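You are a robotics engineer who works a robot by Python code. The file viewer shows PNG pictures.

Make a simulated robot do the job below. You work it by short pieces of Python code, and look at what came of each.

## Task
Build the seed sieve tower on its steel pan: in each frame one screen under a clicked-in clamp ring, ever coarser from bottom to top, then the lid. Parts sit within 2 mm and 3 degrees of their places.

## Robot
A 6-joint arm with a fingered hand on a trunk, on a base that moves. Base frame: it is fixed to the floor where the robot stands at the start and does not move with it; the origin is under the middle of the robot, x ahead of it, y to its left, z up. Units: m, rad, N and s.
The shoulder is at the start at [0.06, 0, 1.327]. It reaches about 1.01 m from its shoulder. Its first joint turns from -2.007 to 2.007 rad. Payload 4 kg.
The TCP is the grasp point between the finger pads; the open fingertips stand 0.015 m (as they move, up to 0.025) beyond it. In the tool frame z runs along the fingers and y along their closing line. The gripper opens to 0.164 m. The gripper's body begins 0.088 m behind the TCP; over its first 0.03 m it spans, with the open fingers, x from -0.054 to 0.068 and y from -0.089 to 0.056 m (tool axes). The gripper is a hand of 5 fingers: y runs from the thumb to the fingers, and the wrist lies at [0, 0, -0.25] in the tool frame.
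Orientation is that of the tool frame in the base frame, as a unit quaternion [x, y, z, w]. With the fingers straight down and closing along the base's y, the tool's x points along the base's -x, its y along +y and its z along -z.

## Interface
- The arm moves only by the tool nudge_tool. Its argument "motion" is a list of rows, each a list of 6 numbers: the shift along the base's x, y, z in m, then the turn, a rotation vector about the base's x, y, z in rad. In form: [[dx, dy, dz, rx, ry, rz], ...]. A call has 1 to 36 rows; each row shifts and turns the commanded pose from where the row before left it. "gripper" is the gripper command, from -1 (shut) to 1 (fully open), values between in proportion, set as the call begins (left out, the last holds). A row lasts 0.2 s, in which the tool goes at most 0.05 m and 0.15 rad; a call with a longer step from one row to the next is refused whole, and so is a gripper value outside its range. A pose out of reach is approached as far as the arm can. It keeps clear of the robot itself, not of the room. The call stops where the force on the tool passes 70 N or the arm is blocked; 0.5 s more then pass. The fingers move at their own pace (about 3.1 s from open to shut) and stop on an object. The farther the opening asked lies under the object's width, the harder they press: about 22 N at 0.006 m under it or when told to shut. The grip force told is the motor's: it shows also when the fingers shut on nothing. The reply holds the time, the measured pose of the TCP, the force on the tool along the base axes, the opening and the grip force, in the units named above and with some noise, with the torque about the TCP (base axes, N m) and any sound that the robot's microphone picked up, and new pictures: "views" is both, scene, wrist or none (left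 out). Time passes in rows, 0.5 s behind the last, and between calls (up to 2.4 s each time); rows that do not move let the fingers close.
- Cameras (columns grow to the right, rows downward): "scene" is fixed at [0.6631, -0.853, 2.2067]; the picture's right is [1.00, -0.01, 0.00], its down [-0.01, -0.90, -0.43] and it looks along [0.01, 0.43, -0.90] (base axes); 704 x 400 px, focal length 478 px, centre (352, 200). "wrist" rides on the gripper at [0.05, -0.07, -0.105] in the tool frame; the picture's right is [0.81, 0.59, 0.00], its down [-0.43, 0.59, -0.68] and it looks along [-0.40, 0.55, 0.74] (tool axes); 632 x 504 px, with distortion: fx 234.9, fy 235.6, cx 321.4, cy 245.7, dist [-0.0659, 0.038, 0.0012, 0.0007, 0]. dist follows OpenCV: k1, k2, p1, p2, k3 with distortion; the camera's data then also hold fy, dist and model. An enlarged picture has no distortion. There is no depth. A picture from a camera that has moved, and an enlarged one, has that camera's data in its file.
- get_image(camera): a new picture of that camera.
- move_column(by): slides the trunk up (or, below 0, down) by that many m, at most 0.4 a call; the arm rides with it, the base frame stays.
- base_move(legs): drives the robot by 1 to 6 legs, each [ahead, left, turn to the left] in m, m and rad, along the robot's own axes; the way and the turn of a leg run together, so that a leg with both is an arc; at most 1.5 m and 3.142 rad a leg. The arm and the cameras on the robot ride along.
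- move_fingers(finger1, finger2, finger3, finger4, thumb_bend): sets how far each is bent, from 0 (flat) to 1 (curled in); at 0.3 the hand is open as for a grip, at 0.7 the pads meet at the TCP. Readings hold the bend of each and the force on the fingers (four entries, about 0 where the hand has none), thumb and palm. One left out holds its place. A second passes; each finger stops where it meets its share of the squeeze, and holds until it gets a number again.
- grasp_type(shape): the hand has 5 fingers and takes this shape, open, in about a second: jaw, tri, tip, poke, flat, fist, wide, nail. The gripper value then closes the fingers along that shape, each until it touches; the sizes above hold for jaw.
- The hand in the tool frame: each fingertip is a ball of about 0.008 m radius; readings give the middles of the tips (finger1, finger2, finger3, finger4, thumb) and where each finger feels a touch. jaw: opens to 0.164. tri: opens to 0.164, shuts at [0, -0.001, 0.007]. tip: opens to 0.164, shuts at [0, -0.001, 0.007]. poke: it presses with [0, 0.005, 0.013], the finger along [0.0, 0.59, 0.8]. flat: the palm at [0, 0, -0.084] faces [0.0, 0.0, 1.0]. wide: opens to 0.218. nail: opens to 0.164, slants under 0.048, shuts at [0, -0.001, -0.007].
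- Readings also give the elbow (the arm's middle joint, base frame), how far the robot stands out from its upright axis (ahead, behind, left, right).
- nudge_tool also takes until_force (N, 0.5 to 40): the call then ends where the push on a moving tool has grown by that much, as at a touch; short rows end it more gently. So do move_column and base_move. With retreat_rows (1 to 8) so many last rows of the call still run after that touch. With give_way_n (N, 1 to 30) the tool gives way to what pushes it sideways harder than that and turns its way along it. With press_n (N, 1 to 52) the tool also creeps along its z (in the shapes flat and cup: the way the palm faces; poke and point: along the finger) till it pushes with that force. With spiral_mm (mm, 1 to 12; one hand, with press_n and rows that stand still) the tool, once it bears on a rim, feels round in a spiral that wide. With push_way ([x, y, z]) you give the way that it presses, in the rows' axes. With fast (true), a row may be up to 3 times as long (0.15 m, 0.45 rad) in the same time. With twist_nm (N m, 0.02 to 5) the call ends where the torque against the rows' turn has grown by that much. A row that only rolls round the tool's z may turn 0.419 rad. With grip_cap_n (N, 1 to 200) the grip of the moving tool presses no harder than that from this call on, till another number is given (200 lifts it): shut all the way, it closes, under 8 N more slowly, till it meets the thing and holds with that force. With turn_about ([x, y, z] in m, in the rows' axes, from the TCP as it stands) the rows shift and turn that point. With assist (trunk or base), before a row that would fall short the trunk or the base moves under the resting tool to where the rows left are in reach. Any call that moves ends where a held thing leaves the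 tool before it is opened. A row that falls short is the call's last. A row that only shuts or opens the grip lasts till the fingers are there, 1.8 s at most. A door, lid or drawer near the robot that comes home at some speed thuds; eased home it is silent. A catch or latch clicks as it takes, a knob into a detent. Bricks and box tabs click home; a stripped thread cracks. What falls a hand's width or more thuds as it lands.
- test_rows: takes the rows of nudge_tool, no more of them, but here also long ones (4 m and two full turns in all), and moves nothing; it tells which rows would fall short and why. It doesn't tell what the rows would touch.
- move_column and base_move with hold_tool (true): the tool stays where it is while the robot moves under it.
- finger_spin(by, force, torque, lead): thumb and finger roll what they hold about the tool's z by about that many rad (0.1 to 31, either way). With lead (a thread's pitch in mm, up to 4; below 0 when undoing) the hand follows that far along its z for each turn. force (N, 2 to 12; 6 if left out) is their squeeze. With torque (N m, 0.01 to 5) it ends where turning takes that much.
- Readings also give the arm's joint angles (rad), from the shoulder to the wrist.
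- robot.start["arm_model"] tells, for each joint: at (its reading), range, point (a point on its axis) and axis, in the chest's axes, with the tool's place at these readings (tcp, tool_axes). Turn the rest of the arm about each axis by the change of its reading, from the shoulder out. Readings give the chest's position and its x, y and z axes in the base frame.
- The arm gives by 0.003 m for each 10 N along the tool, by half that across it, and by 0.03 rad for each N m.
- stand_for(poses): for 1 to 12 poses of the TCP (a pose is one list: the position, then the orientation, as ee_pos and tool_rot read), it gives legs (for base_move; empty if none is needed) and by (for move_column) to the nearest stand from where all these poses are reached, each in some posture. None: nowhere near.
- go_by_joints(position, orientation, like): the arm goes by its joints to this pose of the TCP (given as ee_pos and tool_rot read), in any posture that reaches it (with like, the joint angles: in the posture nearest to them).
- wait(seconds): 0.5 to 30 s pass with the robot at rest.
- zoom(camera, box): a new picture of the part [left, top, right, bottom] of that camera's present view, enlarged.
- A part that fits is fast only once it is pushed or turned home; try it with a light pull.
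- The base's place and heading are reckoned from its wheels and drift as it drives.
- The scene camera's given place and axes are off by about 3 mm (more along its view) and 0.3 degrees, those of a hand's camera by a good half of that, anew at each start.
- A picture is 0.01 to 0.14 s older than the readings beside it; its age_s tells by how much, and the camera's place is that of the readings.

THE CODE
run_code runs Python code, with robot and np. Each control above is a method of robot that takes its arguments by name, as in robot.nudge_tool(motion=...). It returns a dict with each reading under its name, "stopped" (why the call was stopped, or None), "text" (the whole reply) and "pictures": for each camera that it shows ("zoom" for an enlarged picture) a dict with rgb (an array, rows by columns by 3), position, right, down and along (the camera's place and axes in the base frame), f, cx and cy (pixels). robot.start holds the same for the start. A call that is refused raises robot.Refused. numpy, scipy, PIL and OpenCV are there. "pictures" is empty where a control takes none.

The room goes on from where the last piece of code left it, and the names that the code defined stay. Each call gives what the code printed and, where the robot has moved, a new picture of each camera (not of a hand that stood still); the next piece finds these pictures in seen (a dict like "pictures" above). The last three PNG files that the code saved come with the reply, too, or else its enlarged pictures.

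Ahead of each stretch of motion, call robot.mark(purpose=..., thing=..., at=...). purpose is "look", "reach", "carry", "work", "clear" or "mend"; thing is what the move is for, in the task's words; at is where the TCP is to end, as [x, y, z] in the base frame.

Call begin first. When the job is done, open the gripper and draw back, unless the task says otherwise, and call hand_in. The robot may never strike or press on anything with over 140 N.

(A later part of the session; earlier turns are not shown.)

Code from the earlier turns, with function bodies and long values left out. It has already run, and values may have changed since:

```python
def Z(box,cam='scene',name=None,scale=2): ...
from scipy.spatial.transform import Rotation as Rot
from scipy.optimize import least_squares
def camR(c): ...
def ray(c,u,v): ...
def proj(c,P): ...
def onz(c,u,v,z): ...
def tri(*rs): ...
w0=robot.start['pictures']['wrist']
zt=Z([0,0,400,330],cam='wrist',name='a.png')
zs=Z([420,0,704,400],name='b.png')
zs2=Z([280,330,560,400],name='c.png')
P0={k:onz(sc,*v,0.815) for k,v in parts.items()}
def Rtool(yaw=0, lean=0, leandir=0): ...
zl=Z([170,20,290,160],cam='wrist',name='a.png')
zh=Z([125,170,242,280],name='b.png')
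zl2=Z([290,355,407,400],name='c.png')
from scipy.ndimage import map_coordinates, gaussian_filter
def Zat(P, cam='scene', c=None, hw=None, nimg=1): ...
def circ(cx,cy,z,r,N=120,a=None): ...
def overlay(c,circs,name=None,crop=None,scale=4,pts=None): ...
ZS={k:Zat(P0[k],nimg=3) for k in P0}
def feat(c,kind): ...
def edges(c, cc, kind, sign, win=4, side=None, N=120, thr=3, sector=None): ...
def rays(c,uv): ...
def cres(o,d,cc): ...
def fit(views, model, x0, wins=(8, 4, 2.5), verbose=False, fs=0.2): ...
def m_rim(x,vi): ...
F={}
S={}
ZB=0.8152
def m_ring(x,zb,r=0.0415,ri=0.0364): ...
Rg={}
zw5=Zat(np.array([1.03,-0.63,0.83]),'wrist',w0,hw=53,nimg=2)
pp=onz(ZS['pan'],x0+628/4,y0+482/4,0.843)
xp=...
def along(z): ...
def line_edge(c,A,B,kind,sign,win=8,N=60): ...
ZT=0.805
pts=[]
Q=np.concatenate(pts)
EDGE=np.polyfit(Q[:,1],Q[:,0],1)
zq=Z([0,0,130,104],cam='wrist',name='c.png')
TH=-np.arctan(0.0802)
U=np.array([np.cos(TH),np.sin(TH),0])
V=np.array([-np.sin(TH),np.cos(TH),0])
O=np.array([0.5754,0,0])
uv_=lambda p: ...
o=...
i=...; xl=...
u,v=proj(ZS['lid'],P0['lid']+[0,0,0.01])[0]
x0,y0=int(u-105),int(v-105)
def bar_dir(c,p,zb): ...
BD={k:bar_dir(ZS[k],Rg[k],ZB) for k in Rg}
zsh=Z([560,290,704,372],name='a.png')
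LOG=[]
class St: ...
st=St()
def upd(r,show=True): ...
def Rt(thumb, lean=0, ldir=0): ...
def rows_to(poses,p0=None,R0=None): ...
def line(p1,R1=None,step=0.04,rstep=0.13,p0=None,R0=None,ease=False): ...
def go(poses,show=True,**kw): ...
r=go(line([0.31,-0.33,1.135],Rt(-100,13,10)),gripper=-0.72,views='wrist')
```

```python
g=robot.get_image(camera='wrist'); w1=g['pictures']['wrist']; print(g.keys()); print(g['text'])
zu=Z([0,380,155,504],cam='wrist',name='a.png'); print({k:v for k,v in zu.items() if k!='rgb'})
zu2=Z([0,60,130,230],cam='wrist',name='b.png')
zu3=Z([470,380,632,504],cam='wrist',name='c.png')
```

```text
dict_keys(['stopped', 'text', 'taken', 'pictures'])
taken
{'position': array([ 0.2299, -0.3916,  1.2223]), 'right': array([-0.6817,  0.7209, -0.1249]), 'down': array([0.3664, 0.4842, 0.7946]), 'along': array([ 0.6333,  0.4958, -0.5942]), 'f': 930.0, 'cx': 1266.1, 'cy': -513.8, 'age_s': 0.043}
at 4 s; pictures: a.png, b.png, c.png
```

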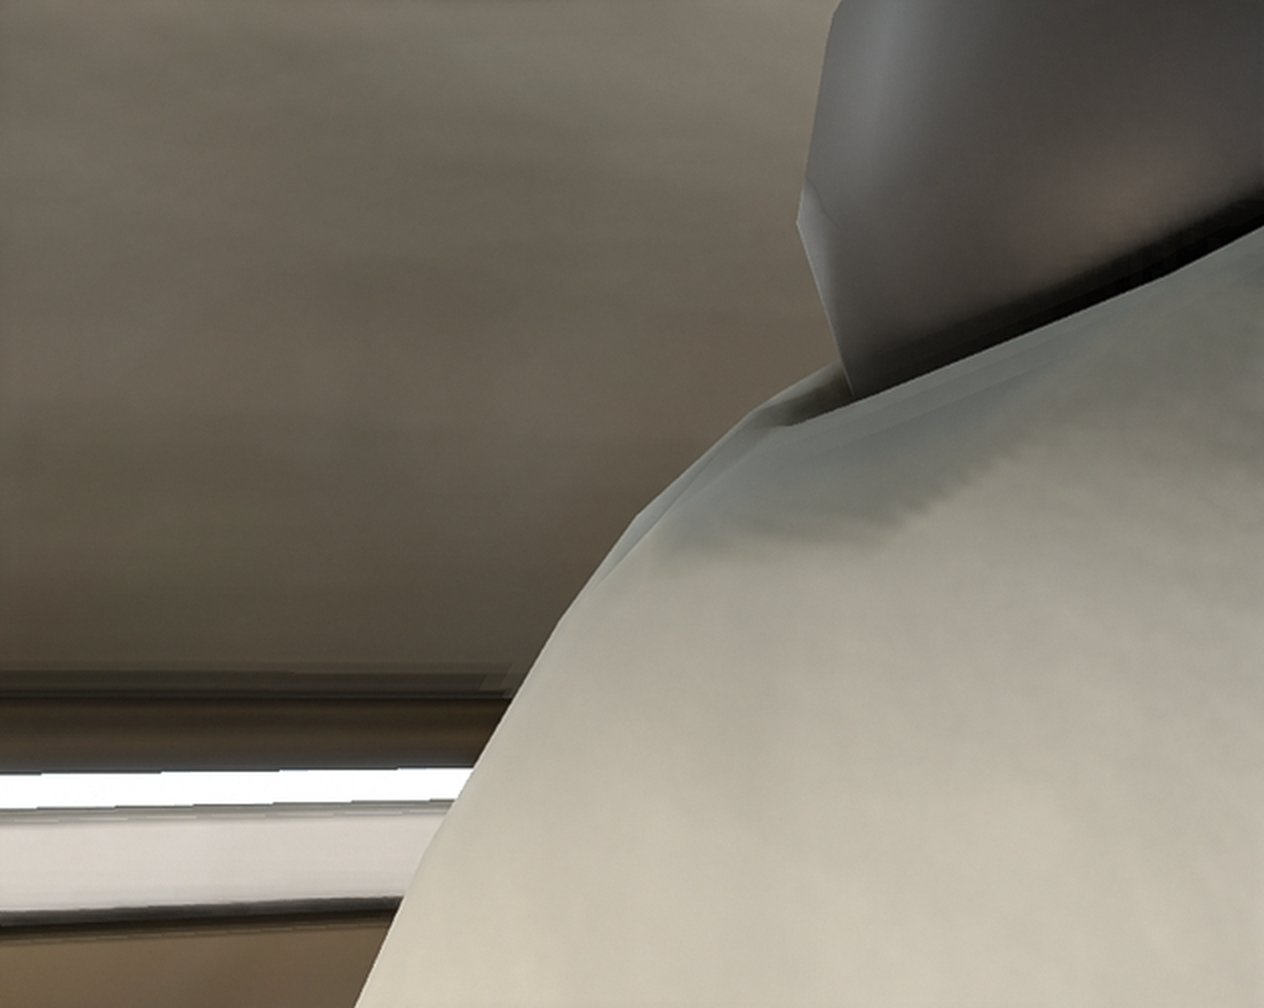

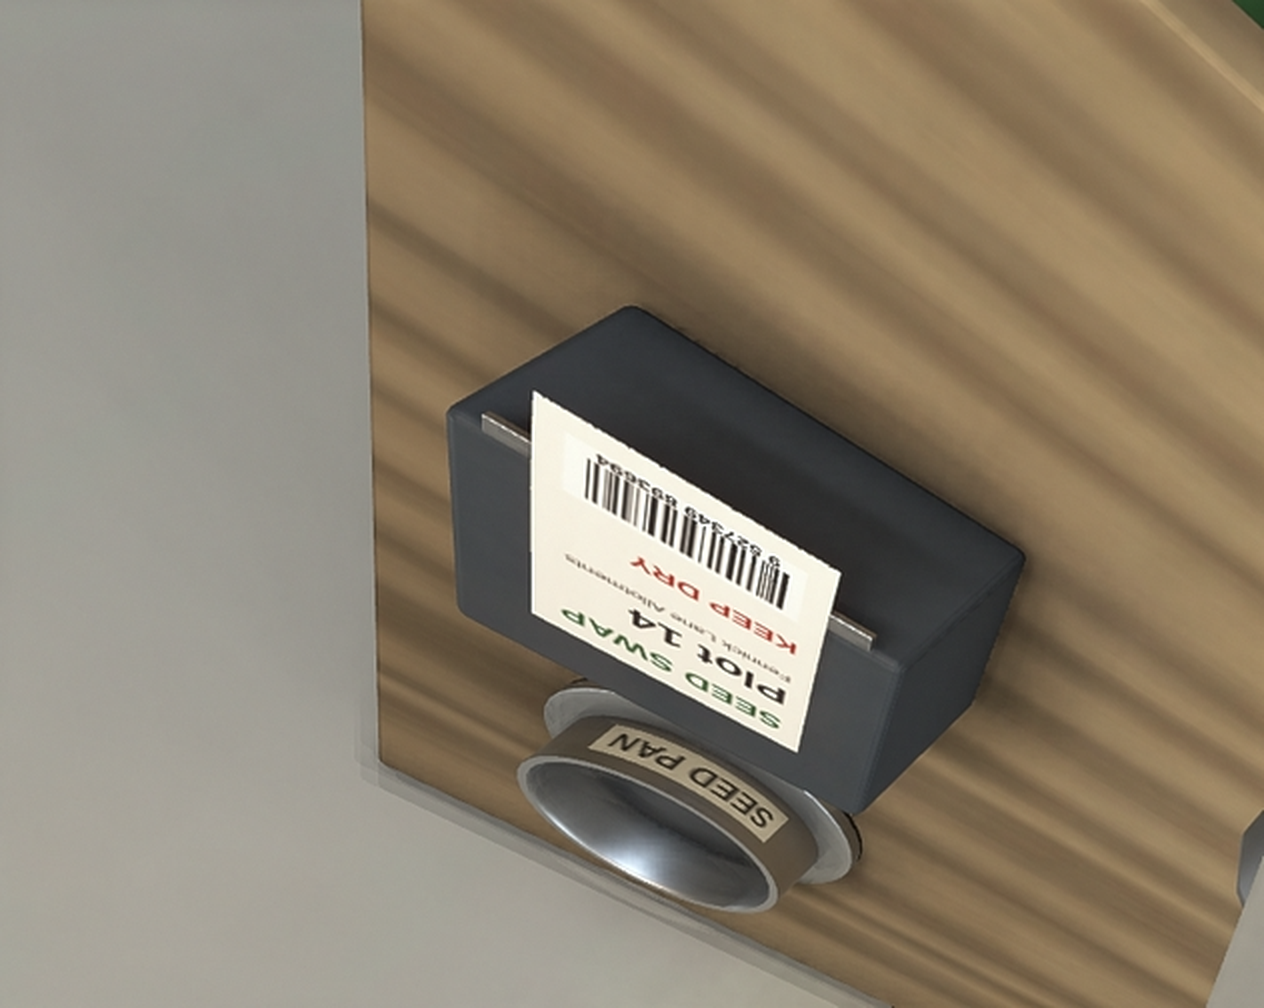

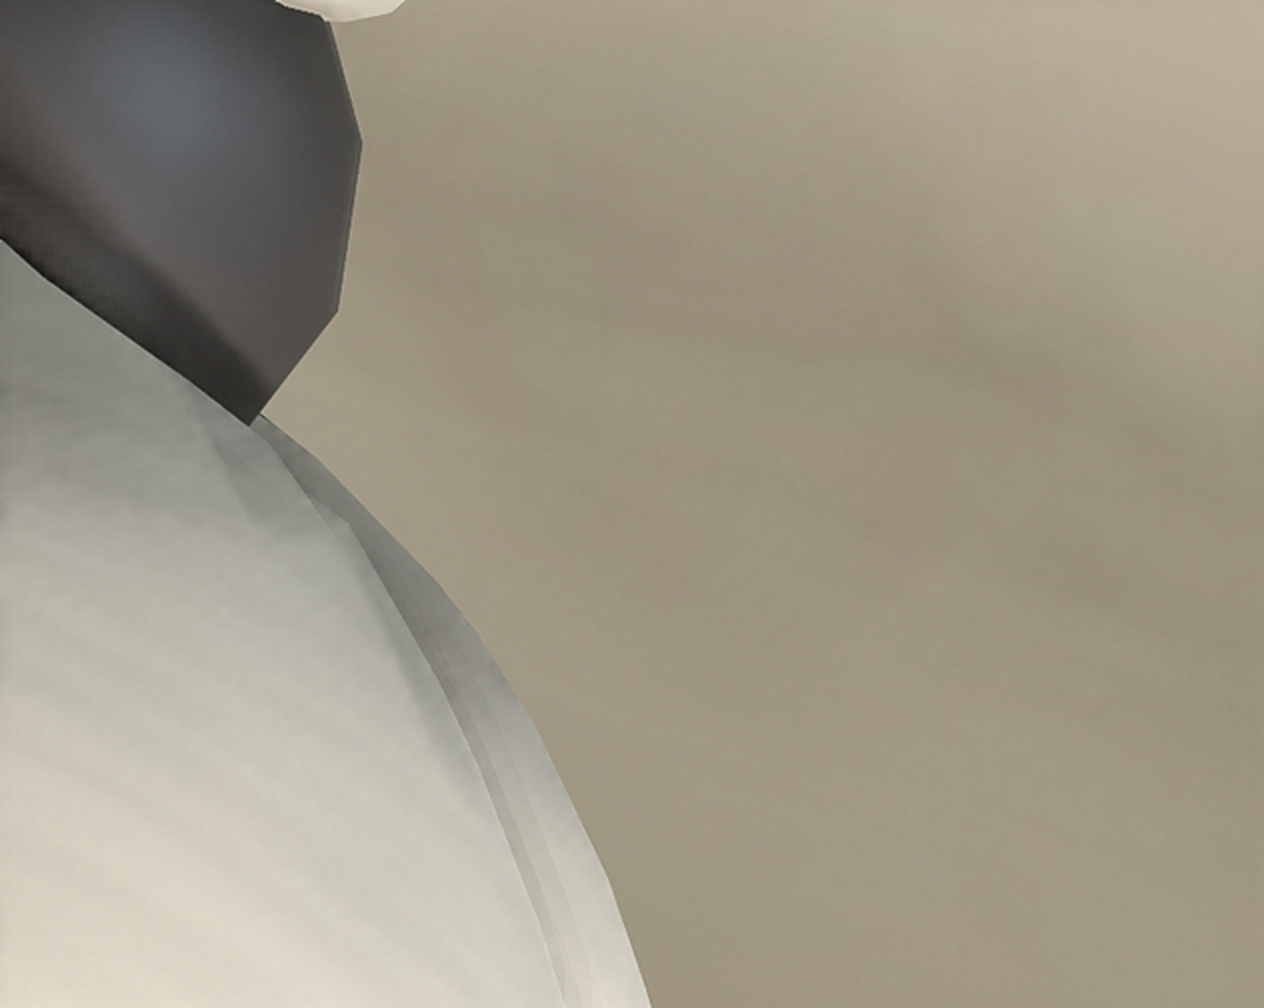

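```python
def uz_line(c,px):
    # ray in the (u,z) plane
    o,d=ray(c,*px); return np.array([(o-O)@U,o[2]]),np.array([d@U,d[2]]),o,d
def uz_at(c,px,u):
    o2,d2,o,d=uz_line(c,px); t=(u-o2[0])/d2[0]; P=o+t*d; return np.round(np.r_[uv_(P),P[2]],4)
def uz_x(c1,p1,c2,p2):
    a,da,_,_=uz_line(c1,p1); b,db,_,_=uz_line(c2,p2); t=np.linalg.solve(np.c_[da,-db],b-a); return a+da*t[0]
print('shelf back bottom edge',uz_x(zu,(5/2,698/2),zsh,(968/2,433/2)),uz_x(zu,(500/2,698/2),zsh,(968/2,433/2)))
for nm,y in [('lamp back',773),('lamp front low',812),('lamp front top',912),('shelf front low',932)]:
    print(nm,[uz_at(zu,(2,y/2),u) for u in (0.44,0.46,0.48,0.5)])
zsf=Z([480,200,600,340],name='a.png')
print('shelf front',uz_x(zu,(5/2,932/2),zs,(1050/2,648/2)))
o,d=ray(zsh,1030/2,410/2); print('top back corner',[uz_at(zsh,(1030/2,410/2),u) for u in (0.66,0.67,0.68)],[uz_at(zsh,(968/2,433/2),u) for u in (0.66,0.67,0.68)])
print('bracket',[uz_at(zsh,(668/2,487/2),u) for u in (0.66,0.67,0.68)])
g=robot.get_image(camera='scene')
zar=Z([110,110,260,240],name='b.png')
overlay(w1,[],'c.png',scale=2)
```

```text
shelf back bottom edge [0.6618 1.3831] [0.6621 1.3826]
lamp back [array([ 0.44  , -0.3636,  1.3583]), array([ 0.46  , -0.3622,  1.3619]), array([ 0.48  , -0.3607,  1.3655]), array([ 0.5   , -0.3593,  1.3691])]
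lamp front low [array([ 0.44  , -0.3596,  1.3643]), array([ 0.46  , -0.3581,  1.3681]), array([ 0.48  , -0.3565,  1.3719]), array([ 0.5   , -0.355 ,  1.3757])]
lamp front top [array([ 0.44  , -0.3494,  1.3797]), array([ 0.46  , -0.3476,  1.3839]), array([ 0.48  , -0.3458,  1.388 ]), array([ 0.5   , -0.344 ,  1.3922])]
shelf front low [array([ 0.44  , -0.3474,  1.3827]), array([ 0.46  , -0.3455,  1.387 ]), array([ 0.48  , -0.3437,  1.3912]), array([ 0.5   , -0.3418,  1.3955])]
shelf front [0.4386 1.3824]
top back corner [array([ 0.66  , -0.6656,  1.4043]), array([ 0.67  , -0.6621,  1.3884]), array([ 0.68  , -0.6586,  1.3725])] [array([ 0.66  , -0.6662,  1.3861]), array([ 0.67  , -0.6627,  1.3698]), array([ 0.68  , -0.6592,  1.3535])]
bracket [array([ 0.66  , -0.6595,  1.2894]), array([ 0.67  , -0.6558,  1.2713]), array([ 0.68  , -0.6522,  1.2531])]
at 4 s; pictures: a.png, b.png, c.png
```

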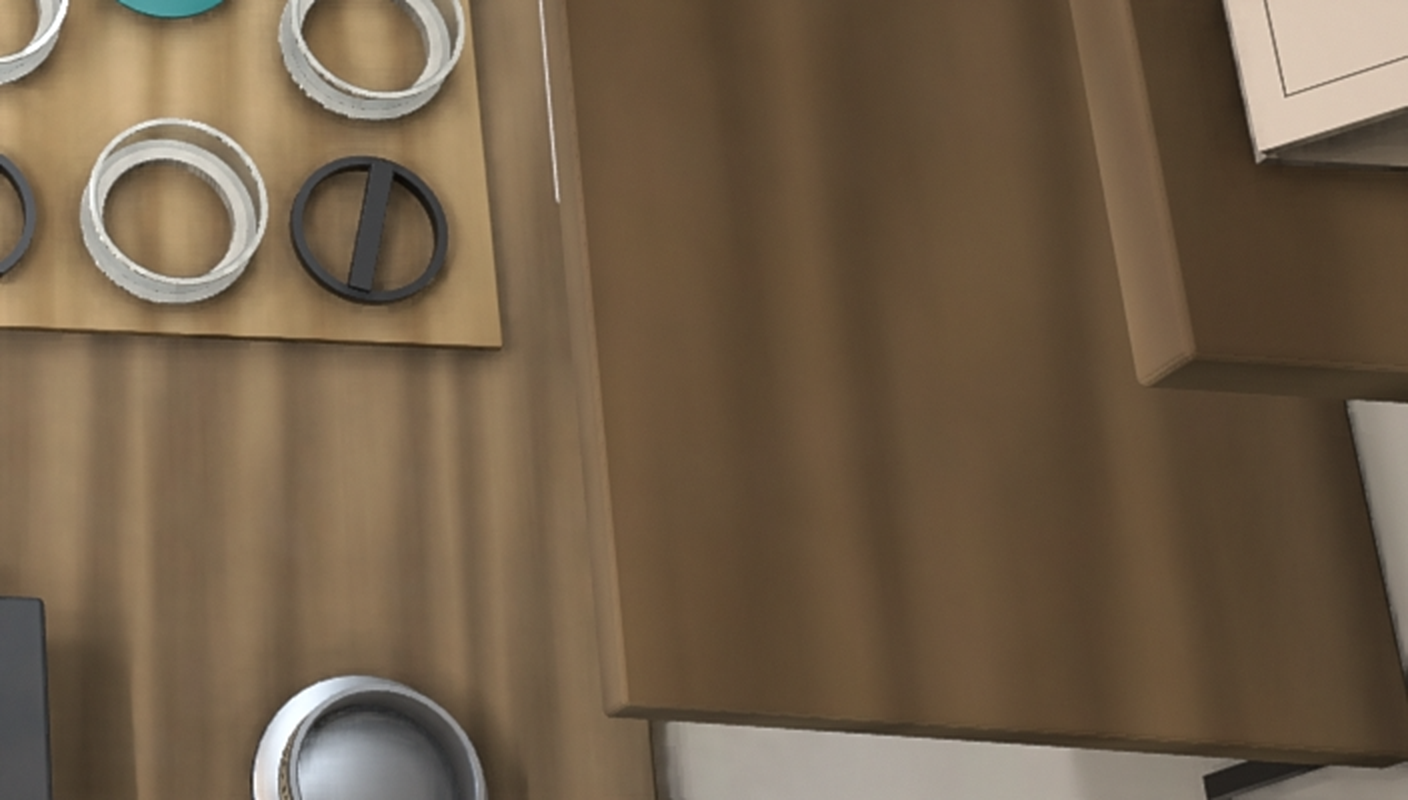

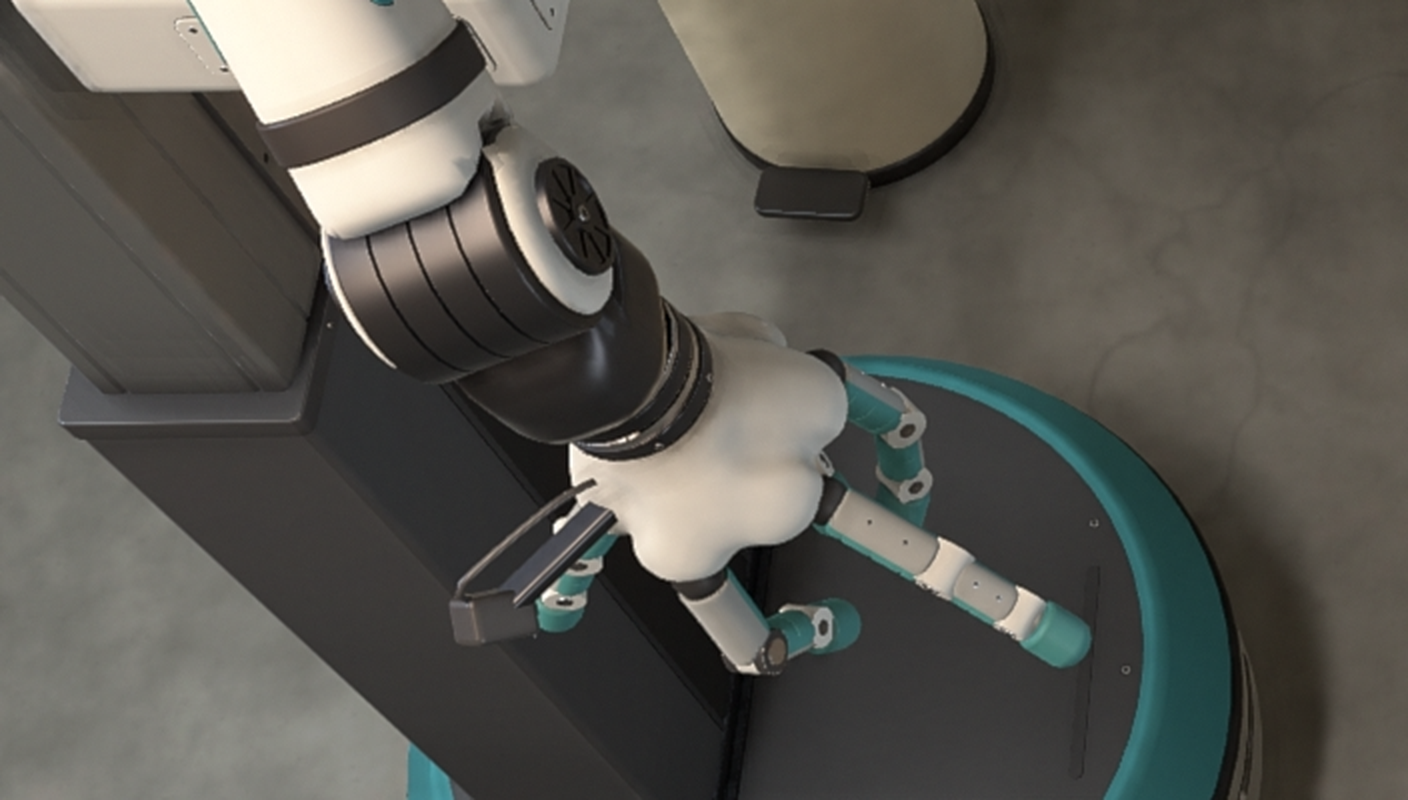

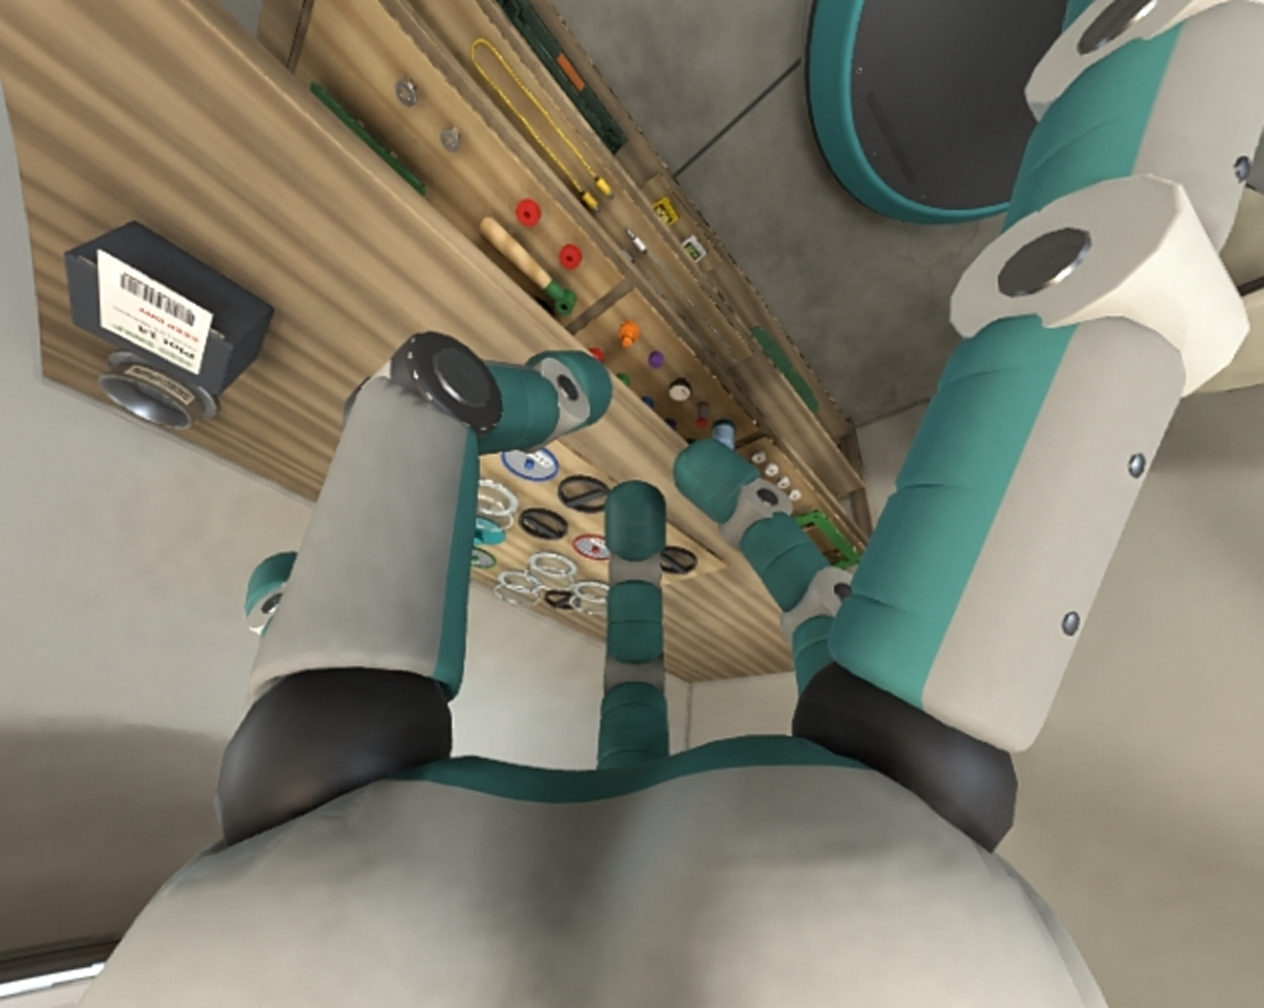

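```python
print('lamp end',uv_(onz(zsf,558/2,202/2,1.367)))
r=robot.test_rows(motion=[[0,0,0,0,0,0]]); print(r['text'])
def toolcam(c,p,R):
    # camera dict in the tool frame
    d=dict(c); Ri=R.inv(); d['position']=Ri.apply(np.array(c['position'])-p)
    for k in('right','down','along'): d[k]=Ri.apply(c[k])
    return d
pm=np.array(st.r['ee_pos']); Rm=Rot.from_quat(st.r['tool_rot'])
print({k:v for k,v in toolcam(w0,np.array(robot.start['ee_pos']),Rot.from_quat(robot.start['tool_rot'])).items() if k!='rgb' and k[0]!='_'})
wt=toolcam(w1,pm,Rm); print({k:v for k,v in wt.items() if k!='rgb' and k[0]!='_'})
def onplane(c,px,nrm,off):
    o,d=ray(c,*px); nrm=np.array(nrm,float); return o+d*(off-o@nrm)/(d@nrm)
for nm,px in [('PIP',(457,377)),('DIP',(567,388))]:
    print(nm,[onplane(wt,(px[0]/2,px[1]/2),[1,0,0],x) for x in (0.008,0.010)])
zt2=toolcam(zar,pm,Rm)
for nm,px in [('PIP',(773,653)),('DIP',(823,628))]:
    print(nm,onplane(zt2,(px[0]/2,px[1]/2),[1,0,0],-0.009))
print('wrist disc',[onplane(zar,(583/2,213/2),[0,0,1],z) for z in (1.38,)], pm+Rm.apply([0,0,-0.25]))
zf=Z([180,140,400,315],cam='wrist',name='a.png')
```

```text
lamp end [ 0.4388 -0.4951]
every row is in reach
fingertips at the last pose, as now bent (base frame): [[0.194, -0.345, 1.12], [0.303, -0.31, 1.128], [0.326, -0.314, 1.133], [0.411, -0.385, 1.168], [0.308, -0.351, 1.127]]
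{'position': array([ 0.0483, -0.068 , -0.1045]), 'right': array([ 0.8088,  0.588 , -0.0013]), 'down': array([-0.4333,  0.5946, -0.6773]), 'along': array([-0.3975,  0.5484,  0.7357]), 'f': 234.9, 'cx': 321.4, 'cy': 245.7, 'fy': 235.6, 'dist': array([-0.0659,  0.038 ,  0.0012,  0.0007,  0.    ]), 'model': 'radial', 'age_s': 0.019}
{'position': array([ 0.0494, -0.0704, -0.1041]), 'right': array([ 0.81  ,  0.5864, -0.0007]), 'down': array([-0.4309,  0.5945, -0.679 ]), 'along': array([-0.3978,  0.5502,  0.7342]), 'f': 234.9, 'cx': 321.4, 'cy': 245.7, 'fy': 235.6, 'dist': array([-0.0659,  0.038 ,  0.0012,  0.0007,  0.    ]), 'model': 'radial', 'age_s': 0.043}
PIP [array([ 0.008 , -0.0591, -0.0436]), array([ 0.01  , -0.0597, -0.0465])]
DIP [array([ 0.008 , -0.0396, -0.0198]), array([ 0.01  , -0.041 , -0.0239])]
PIP [-0.009  -0.065  -0.0394]
DIP [-0.009  -0.0438 -0.0118]
wrist disc [array([ 0.291 , -0.3271,  1.38  ])] [ 0.2576 -0.3362  1.3799]
at 4 s; pictures: scene, wrist, a.png
```

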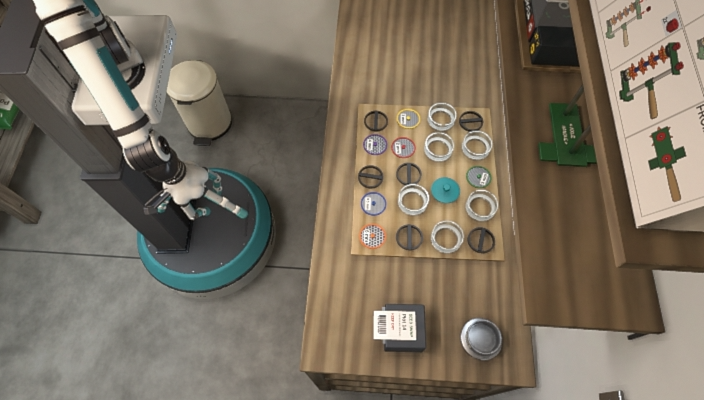

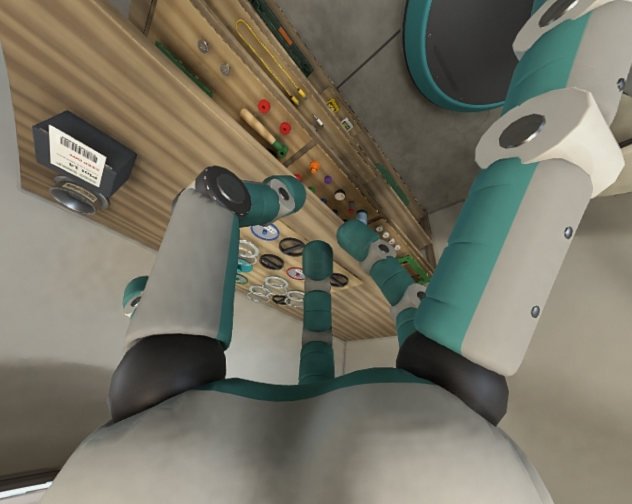

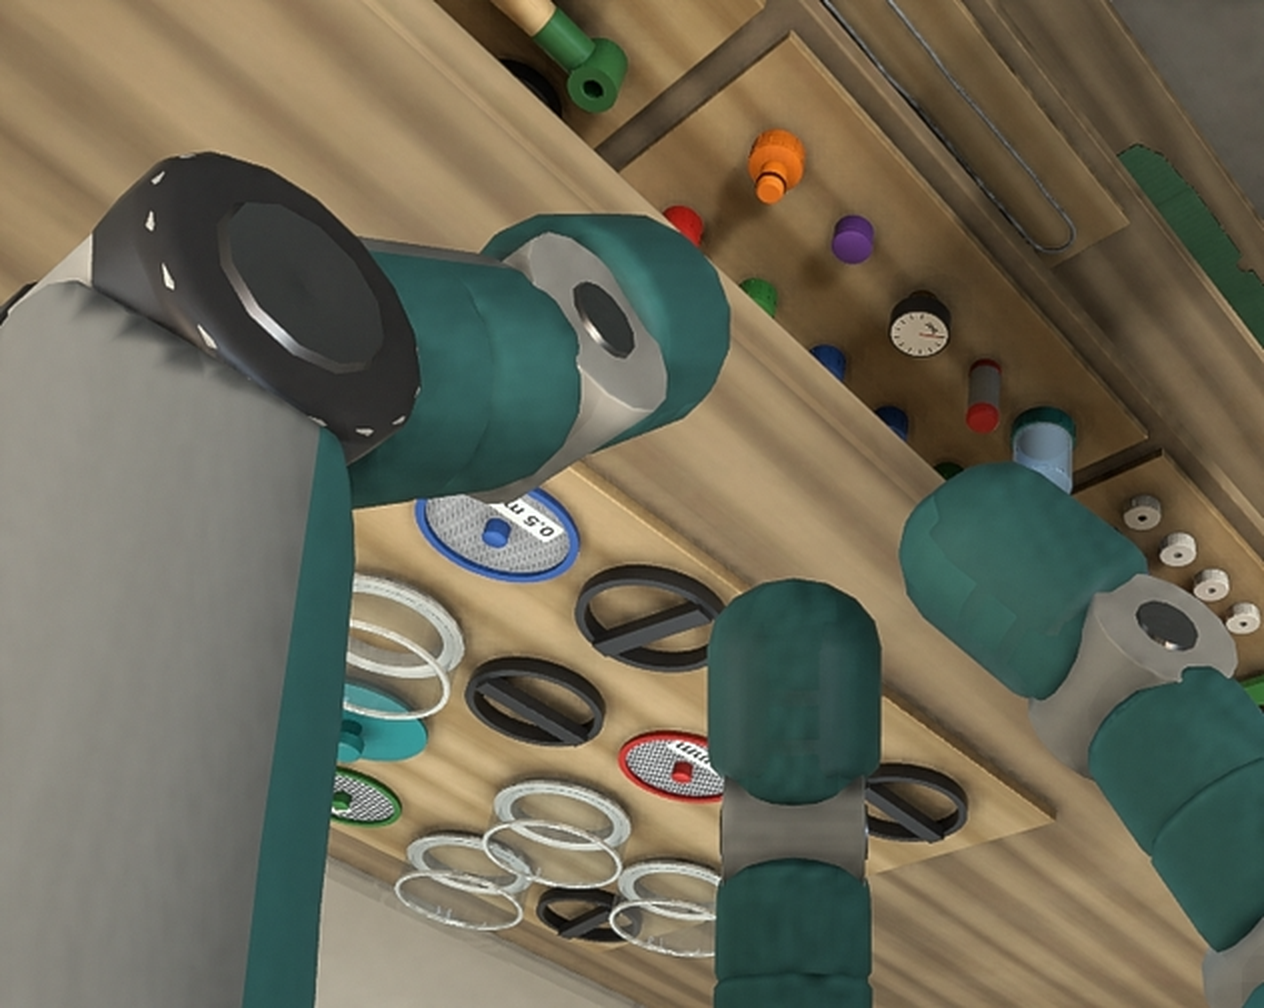

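```python
CT=toolcam(w0,np.array(robot.start['ee_pos']),Rot.from_quat(robot.start['tool_rot']))
CAMP=np.array(CT['position']); CAMR=camR(CT)
def tool_of(c):
    R=Rot.from_matrix(camR(c).T@CAMR); return np.array(c['position'])-R.apply(CAMP),R
def intool(c):
    d=dict(c); d['position']=CAMP; d['right'],d['down'],d['along']=CAMR; return d
p1,R1=tool_of(w1); print(p1,R1.as_quat(),st.p)
pA,RA=np.array(robot.start['ee_pos']),Rot.from_quat(robot.start['tool_rot'])
AZ={'f1':-18,'f2':54,'f3':126,'f4':198,'t':270}
obs=[('W',zt,'t','A','P',(505,468),2),('W',zt,'t','A','D',(538,259),2),('W',w0,'f1','A','P',(461,152),1),('W',w0,'f1','A','D',(451,86),1),
('W',zf,'t','B','P',(305,285),2),('W',zf,'t','B','D',(604,318),2),('W',zf,'f2','B','D',(1166,625),2),('W',w1,'f2','B','P',(843,592),2),
('SA',zh,'t','A','P',(660,585),2),('SA',zh,'t','A','D',(685,653),2),('SA',zh,'f4','A','P',(867,452),2),('SA',zh,'f4','A','D',(925,497),2),('SA',zh,'f3','A','P',(845,209),2),('SA',zh,'f3','A','D',(893,221),2),('SA',zh,'f1','A','D',(438,505),2),
('SB',zar,'t','B','P',(773,653),2),('SB',zar,'t','B','D',(823,628),2),('SB',zar,'f3','B','P',(907,430),2),('SB',zar,'f3','B','D',(915,488),2)]
keys=[(f,c,j) for f in 'tf' for c in 'AB' for j in 'PD']
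def resid(x,ret=False):
    J=dict(zip(keys,x[:16].reshape(8,2))); out=[]
    for typ,c,f,cf,j,px,s in obs:
        cc=intool(c) if typ=='W' else toolcam({**c,'position':np.array(c['position'])+x[19:22]},*((pA,RA) if typ=='SA' else (p1,R1)))
        o,d=ray(cc,px[0]/s,px[1]/s); a=np.radians(AZ[f]); e=np.array([np.cos(a),np.sin(a),0]); t=np.array([-e[1],e[0],0])
        rr,zz=J[(f[0],cf,j)]; w=x[16] if (j=='P' and f=='t') else x[17] if j=='P' else x[18]
        P=e*rr+[0,0,zz]; P=P+t*w*np.sign((o-P)@t); out+=list(np.cross(P-o,d)*1000)
    out+=list(x[19:22]*100)
    return np.array(out)
x0=np.r_[np.tile([0.075,-0.045,0.088,-0.017,0.06,-0.042,0.04,-0.016],2),0.009,0.008,0.008,0,0,0]
s=least_squares(resid,x0,x_scale=1e-3); print(np.round(resid(s.x)[:-3].reshape(-1,3),1).tolist())
for k,v in zip(keys,s.x[:16].reshape(8,2)): print(k,v)
print(s.x[16:])
tips=np.array(r['fingertips at the last pose, as now bent (base frame)']); print(R1.inv().apply(tips-p1))
```

```text
[ 0.3104 -0.3295  1.1355] [0.086  0.99   0.0275 0.108 ] [ 0.31  -0.33   1.135]
[[0.0, -0.4, -0.0], [-0.3, -0.8, -0.3], [1.0, -1.3, 0.6], [1.5, -2.3, 0.4], [-1.4, 0.0, -1.0], [-1.4, -0.9, -0.3], [-0.1, -1.0, 1.0], [0.0, -0.6, 1.0], [0.1, -0.7, 0.2], [0.4, -0.5, 0.0], [0.0, 0.7, -0.3], [-0.1, 0.4, -0.2], [-1.7, -0.2, 0.7], [-1.4, 0.5, 0.2], [0.5, 1.1, -0.7], [1.4, 0.3, -1.1], [1.3, -0.8, -0.5], [-0.5, -0.4, 0.5], [-0.4, -0.7, 0.5]]
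('t', 'A', 'P') [ 0.073  -0.0508]
('t', 'A', 'D') [ 0.0848 -0.0226]
('t', 'B', 'P') [ 0.0581 -0.0436]
('t', 'B', 'D') [ 0.0387 -0.0196]
('f', 'A', 'P') [ 0.0711 -0.0464]
('f', 'A', 'D') [ 0.0832 -0.019 ]
('f', 'B', 'P') [ 0.0479 -0.0396]
('f', 'B', 'D') [ 0.0332 -0.0122]
[ 0.0076  0.007   0.008  -0.0137  0.0167 -0.0268]
[[ 0.1124 -0.0355 -0.0109]
 [ 0.0121  0.0174  0.0064]
 [-0.0118  0.0176  0.0064]
 [-0.1134 -0.0357 -0.0117]
 [ 0.0003 -0.0222  0.007 ]]
at 4 s; pictures: none, as the robot has not moved
```

```python
def W(u,v,z=0): return O+U*u+V*v+[0,0,z]
def sync(r):
    st.p=np.array(r['ee_pos']); st.R=Rot.from_quat(r['tool_rot'])
tgt=W(-0.311,-0.06); print(tgt,TH)
def arc_leg(dx,dy,dth):
    # leg for a wanted end pose (in the robot's axes at the start of the leg)
    if abs(dth)<1e-6: return [dx,dy,0.0]
    A=np.array([[np.sin(dth),-(1-np.cos(dth))],[1-np.cos(dth),np.sin(dth)]])/dth
    a=np.linalg.solve(A,[dx,dy]); return [float(a[0]),float(a[1]),float(dth)]
leg=arc_leg(tgt[0],tgt[1],TH); print(leg)
robot.mark(purpose='reach',thing='0.5 mm screen',at=[0.741,-0.202,0.834])
r=robot.base_move(legs=[leg]); sync(r); upd(r); print(r['text'])
```

```text
[ 0.2606 -0.0349  0.    ] -0.08002871069014628
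[0.2618580090477235, -0.02449924903069628, -0.08002871069014628]
t 5.8 stop None ee [0.5454, -0.3907, 1.1361] err mm [0. 0. 0.] rot err deg [0. 0. 0.] F [-0.4, 0.4, 0.2] T [-0.01, 0.01, 0.0] w 0.0235 gf 0.1 ff [0.1, 0.0, 0.0, 0.0, 0.1, 0.1]
t: 5.8
ee_pos: [0.5454, -0.3907, 1.1361]
tool_rot: [0.13, 0.985, 0.023, 0.109]
force: [-0.4, 0.4, 0.2]
ft_torque: [-0.01, 0.01, 0.0]
grip_width: 0.0235
grip_force: 0.1
shape: tri
bend: [0.0, 0.65, 0.64, 0.0, 0.64]
finger forces: [0.1, 0.0, 0.0, 0.0, 0.1, 0.1]
fingertips: [[0.1122, -0.0354, -0.0112], [0.0112, 0.0158, 0.006], [-0.0126, 0.0168, 0.0055], [-0.1127, -0.036, -0.0112], [0.0005, -0.0195, 0.0076]]
joint angles: [1.045, 0.183, 0.0, 2.265, 0.354, 0.642, -2.721]
elbow: [0.3687, -0.1357, 1.6651]
trunk travel left (down, up): [-0.855, 0.135]
robot x, y, heading: [0.2647, -0.0366, -0.091]
stands out: [0.424, 0.335, 0.308, 0.419]
chest position: [0.2645, -0.0372, 1.3273]
chest axes: [[0.9961, -0.0884, 0.0004], [0.0884, 0.9961, 0.0002], [-0.0004, -0.0001, 1.0]]
at 6 s; pictures: scene, wrist
```

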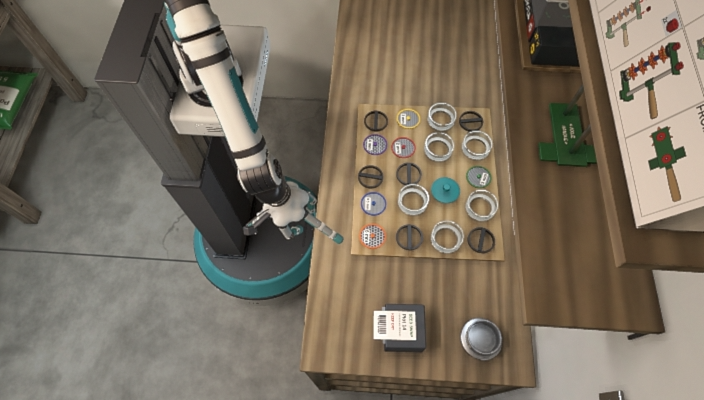

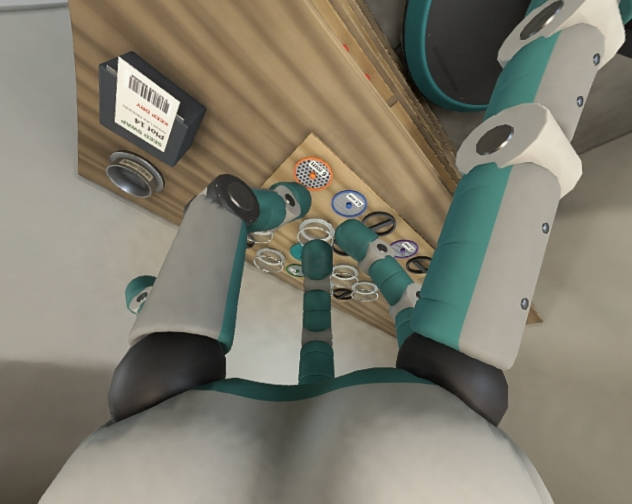

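```python
w2=robot.get_image(camera='wrist')['pictures']['wrist']
zg=Z([380,20,470,130],cam='wrist',name='a.png')
def m_scr(k,x,y,zb): return [((x,y,zb+0.004,0.0413),k,1,'far'),((x,y,zb+0.004,0.0367),k,-1,'near')]
def m_frm(x,y,zr): return [((x,y,zr,0.0471),'white',1,'far'),((x,y,zr,0.0441),'white',-1,'near')]
zx=Z([280,140,440,290],cam='wrist',name='b.png')
for k in ['s6','s05','s4']:
    x,i=fit([zx],lambda x,vi:m_scr(k,x[0],x[1],ZB),S[k],wins=(12,6,3,2)); print(k,(x-S[k])*1000,i)
    x,i=fit([zx],lambda x,vi:m_scr(k,x[0],x[1],x[2]),[*x,ZB],wins=(3,2)); print(k,(x-[*S[k],ZB])*1000,i)
x,i=fit([zx],lambda x,vi:m_ring(x,ZB),Rg['r3'],wins=(12,6,3,2)); print('r3',(x-Rg['r3'])*1000,i)
print(uv_(np.array(r['chest position'])))
```

```text
s6 [ 3.1589 -1.1618] {'n': 103, 'inl': 101, 'med': 0.158}
s6 [ 4.3555 -0.6112 -1.8447] {'n': 103, 'inl': 101, 'med': 0.029}
s05 [ 4.0958 -2.1596] {'n': 112, 'inl': 106, 'med': 0.148}
s05 [ 5.643  -0.9796 -2.1454] {'n': 112, 'inl': 112, 'med': 0.019}
s4 [ 6.4224 -4.4858] {'n': 89, 'inl': 78, 'med': 0.119}
s4 [ 8.37   -0.9721 -2.8583] {'n': 89, 'inl': 89, 'med': 0.049}
r3 [ 5.6434 -3.1236] {'n': 161, 'inl': 91, 'med': 0.293}
[-0.3069 -0.0619]
at 6 s; pictures: a.png, b.png
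```

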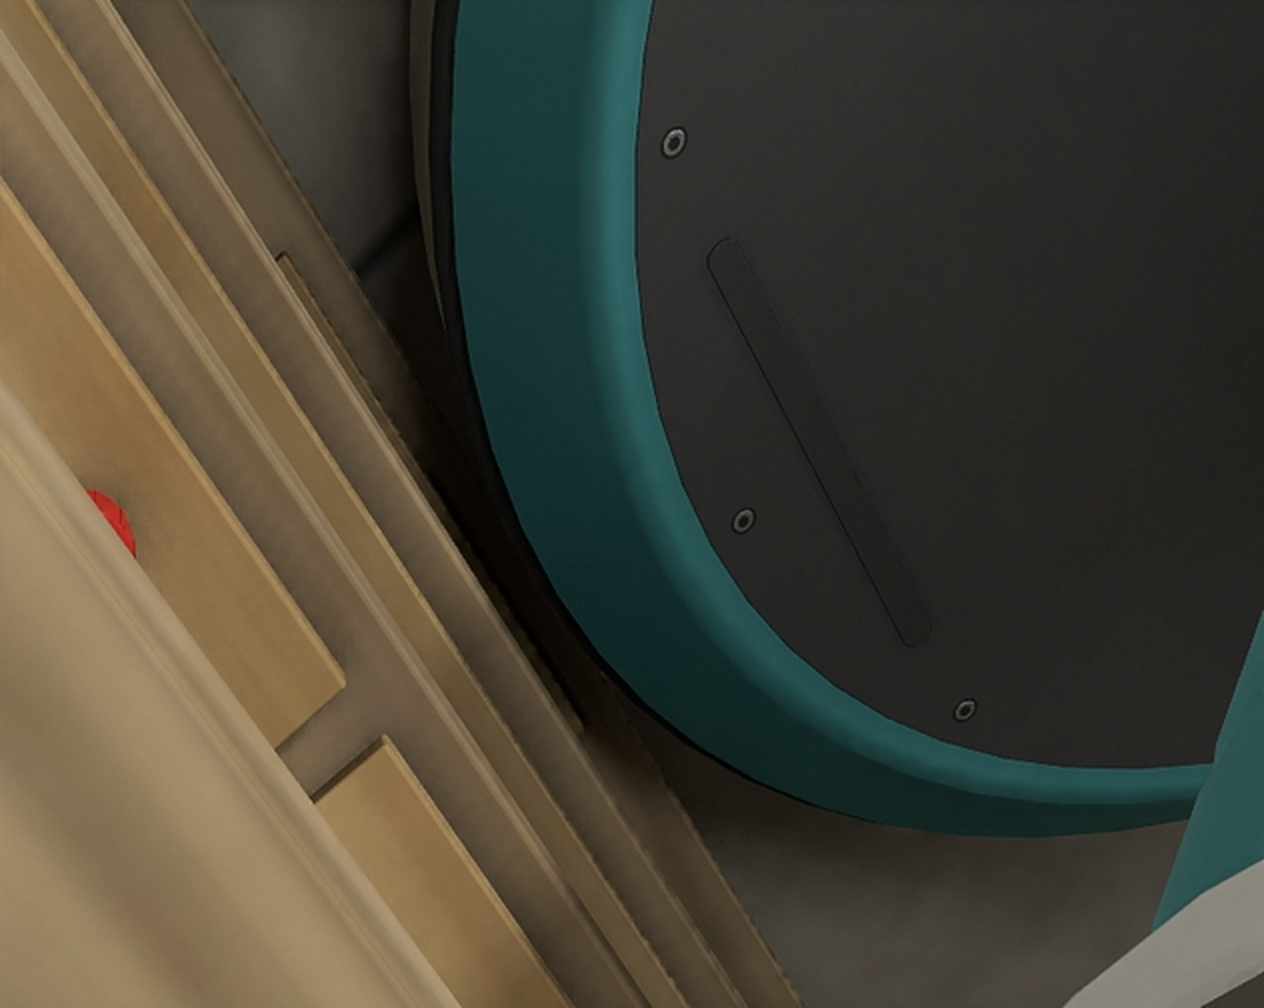

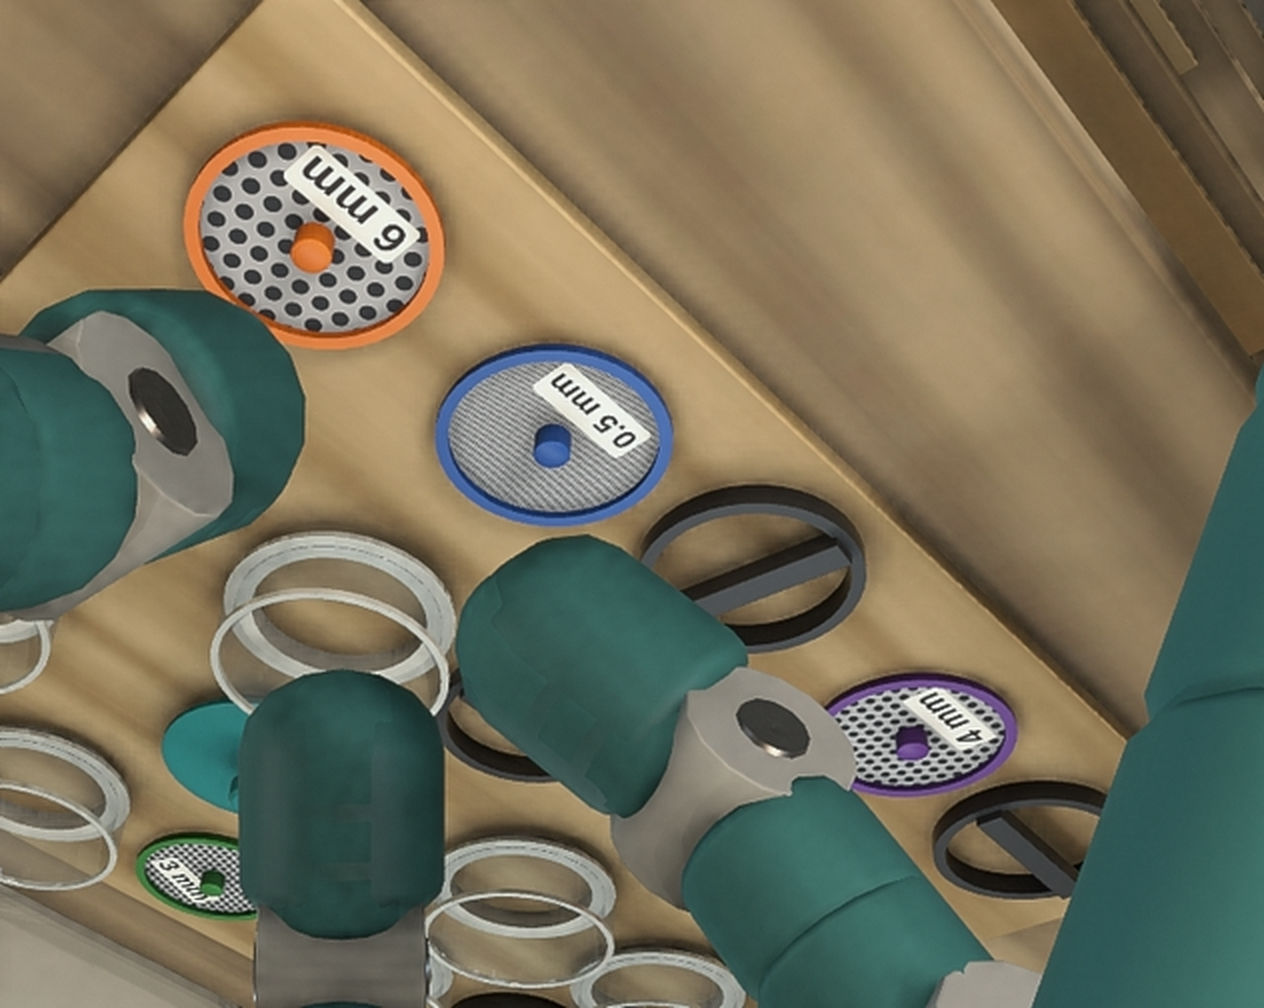

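```python
PIN=np.array([0,0,0.007])
# map (scene-camera frame) of what stands on the board: name -> (xy, radius, top height over the board)
MAP={**{k:np.array(v) for k,v in F.items()},**{k:np.array(v) for k,v in S.items()},**{k:np.array(v) for k,v in Rg.items()},'lid':np.array(xl[:2]),'pan':np.array(xp[:2])}
ON=set(MAP)
st.T=np.array([0.0056,-0.001,-0.011]); st.T0=MAP['s05'].copy(); st.zb=0.8133
def m2o(p):
    a=st.T[2]; Rm=np.array([[np.cos(a),-np.sin(a)],[np.sin(a),np.cos(a)]]); return Rm@(np.array(p[:2])-st.T0)+st.T0+st.T[:2]
def hand_pts(rt=0.019):
    pts=[]
    for f,a in AZ.items():
        e=np.array([np.cos(np.radians(a)),np.sin(np.radians(a)),0])
        ch=[(0.118,-0.011),(0.104,-0.034),(0.083,-0.058),(0.048,-0.092)] if f in('f1','f4') else [(rt,0.007),(rt+0.016,-0.018),(0.057,-0.043),(0.046,-0.092)]
        for (r0,z0),(r1,z1) in zip(ch[:-1],ch[1:]):
            for s in np.linspace(0,1,6)[:-1]: pts.append((f,e*(r0+(r1-r0)*s)+[0,0,z0+(z1-z0)*s]))
    return pts
def clear(p,R,skip=(),rt=0.019,spare_only=True):
    hp=[h for h in hand_pts(rt) if h[0] in('f1','f4') or not spare_only]; P=p+R.apply([h[1] for h in hp]); out=[((P[:,2]-st.zb).min()-0.0085,'board')]
    for k in ON:
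        if k in skip or k=='pan': continue
        d=np.linalg.norm(P[:,:2]-m2o(MAP[k]),axis=1); z=P[:,2]-st.zb
        sh={'f':[(0.0472,0.0375)],'s':[(0.0415,0.004),(0.006,0.010)],'r':[(0.0416,0.014)],'l':[(0.047,0.013),(0.0125,0.035)]}[k[0]]
        out.append((min(np.hypot(np.clip(d-r_,0,None),np.clip(z-h,0,None)).min() for r_,h in sh)-0.0085,k))
    out.sort(); return [(k,round(float(d)*1000)) for d,k in out[:3]]
def tcp(pin,R): return np.array(pin,float)-R.apply(PIN)
R_=Rt(-135); print(clear(tcp([*m2o(MAP['s05']),st.zb+0.009],R_),R_,skip=['s05']))
R_=Rt(-90); print(clear(tcp([*m2o(MAP['f1']),st.zb+0.0175],R_),R_))
R_=Rt(-135); hov=tcp([*m2o(MAP['s05']),st.zb+0.045],R_)
robot.mark(purpose='reach',thing='0.5 mm screen',at=list(tcp([*m2o(MAP['s05']),st.zb+0.009],R_)))
r=robot.move_column(by=-0.2); sync(r); upd(r); print(r['chest position'],r['joint angles'])
r=go(line(hov,R_)); print(r['joint angles'],r['chest position'])
```

```text
[('r5', 9), ('board', 19), ('s6', 22)]
[('r2', 13), ('s1', 23), ('board', 27)]
t 8.8 stop None ee [0.5465, -0.3921, 0.9357] err mm [0. 0. 0.] rot err deg [0. 0. 0.] F [0.2, -0.9, 0.8] T [-0.01, 0.01, 0.01] w 0.0235 gf 0.0 ff [0.0, 0.0, 0.0, 0.0, 0.0, 0.0]
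[0.2643, -0.0373, 1.127] [1.045, 0.183, 0.0, 2.265, 0.354, 0.642, -2.723]
t 11.7 stop None ee [0.7452, -0.2022, 0.8666] err mm [-1.5  0.5  1.3] rot err deg [-0.11  0.04 -0.18] F [0.6, -0.2, 0.1] T [0.0, -0.01, 0.01] w 0.0235 gf 0.1 ff [0.0, 0.0, 0.0, 0.1, 0.0, 0.0]
    joints allow a turn about the tool's z of: [4.189, -1.745]
[0.278, 0.447, 0.0, 2.094, -0.002, 0.6, -1.148] [0.2668, -0.0357, 1.1257]
at 12 s; pictures: scene, wrist
```

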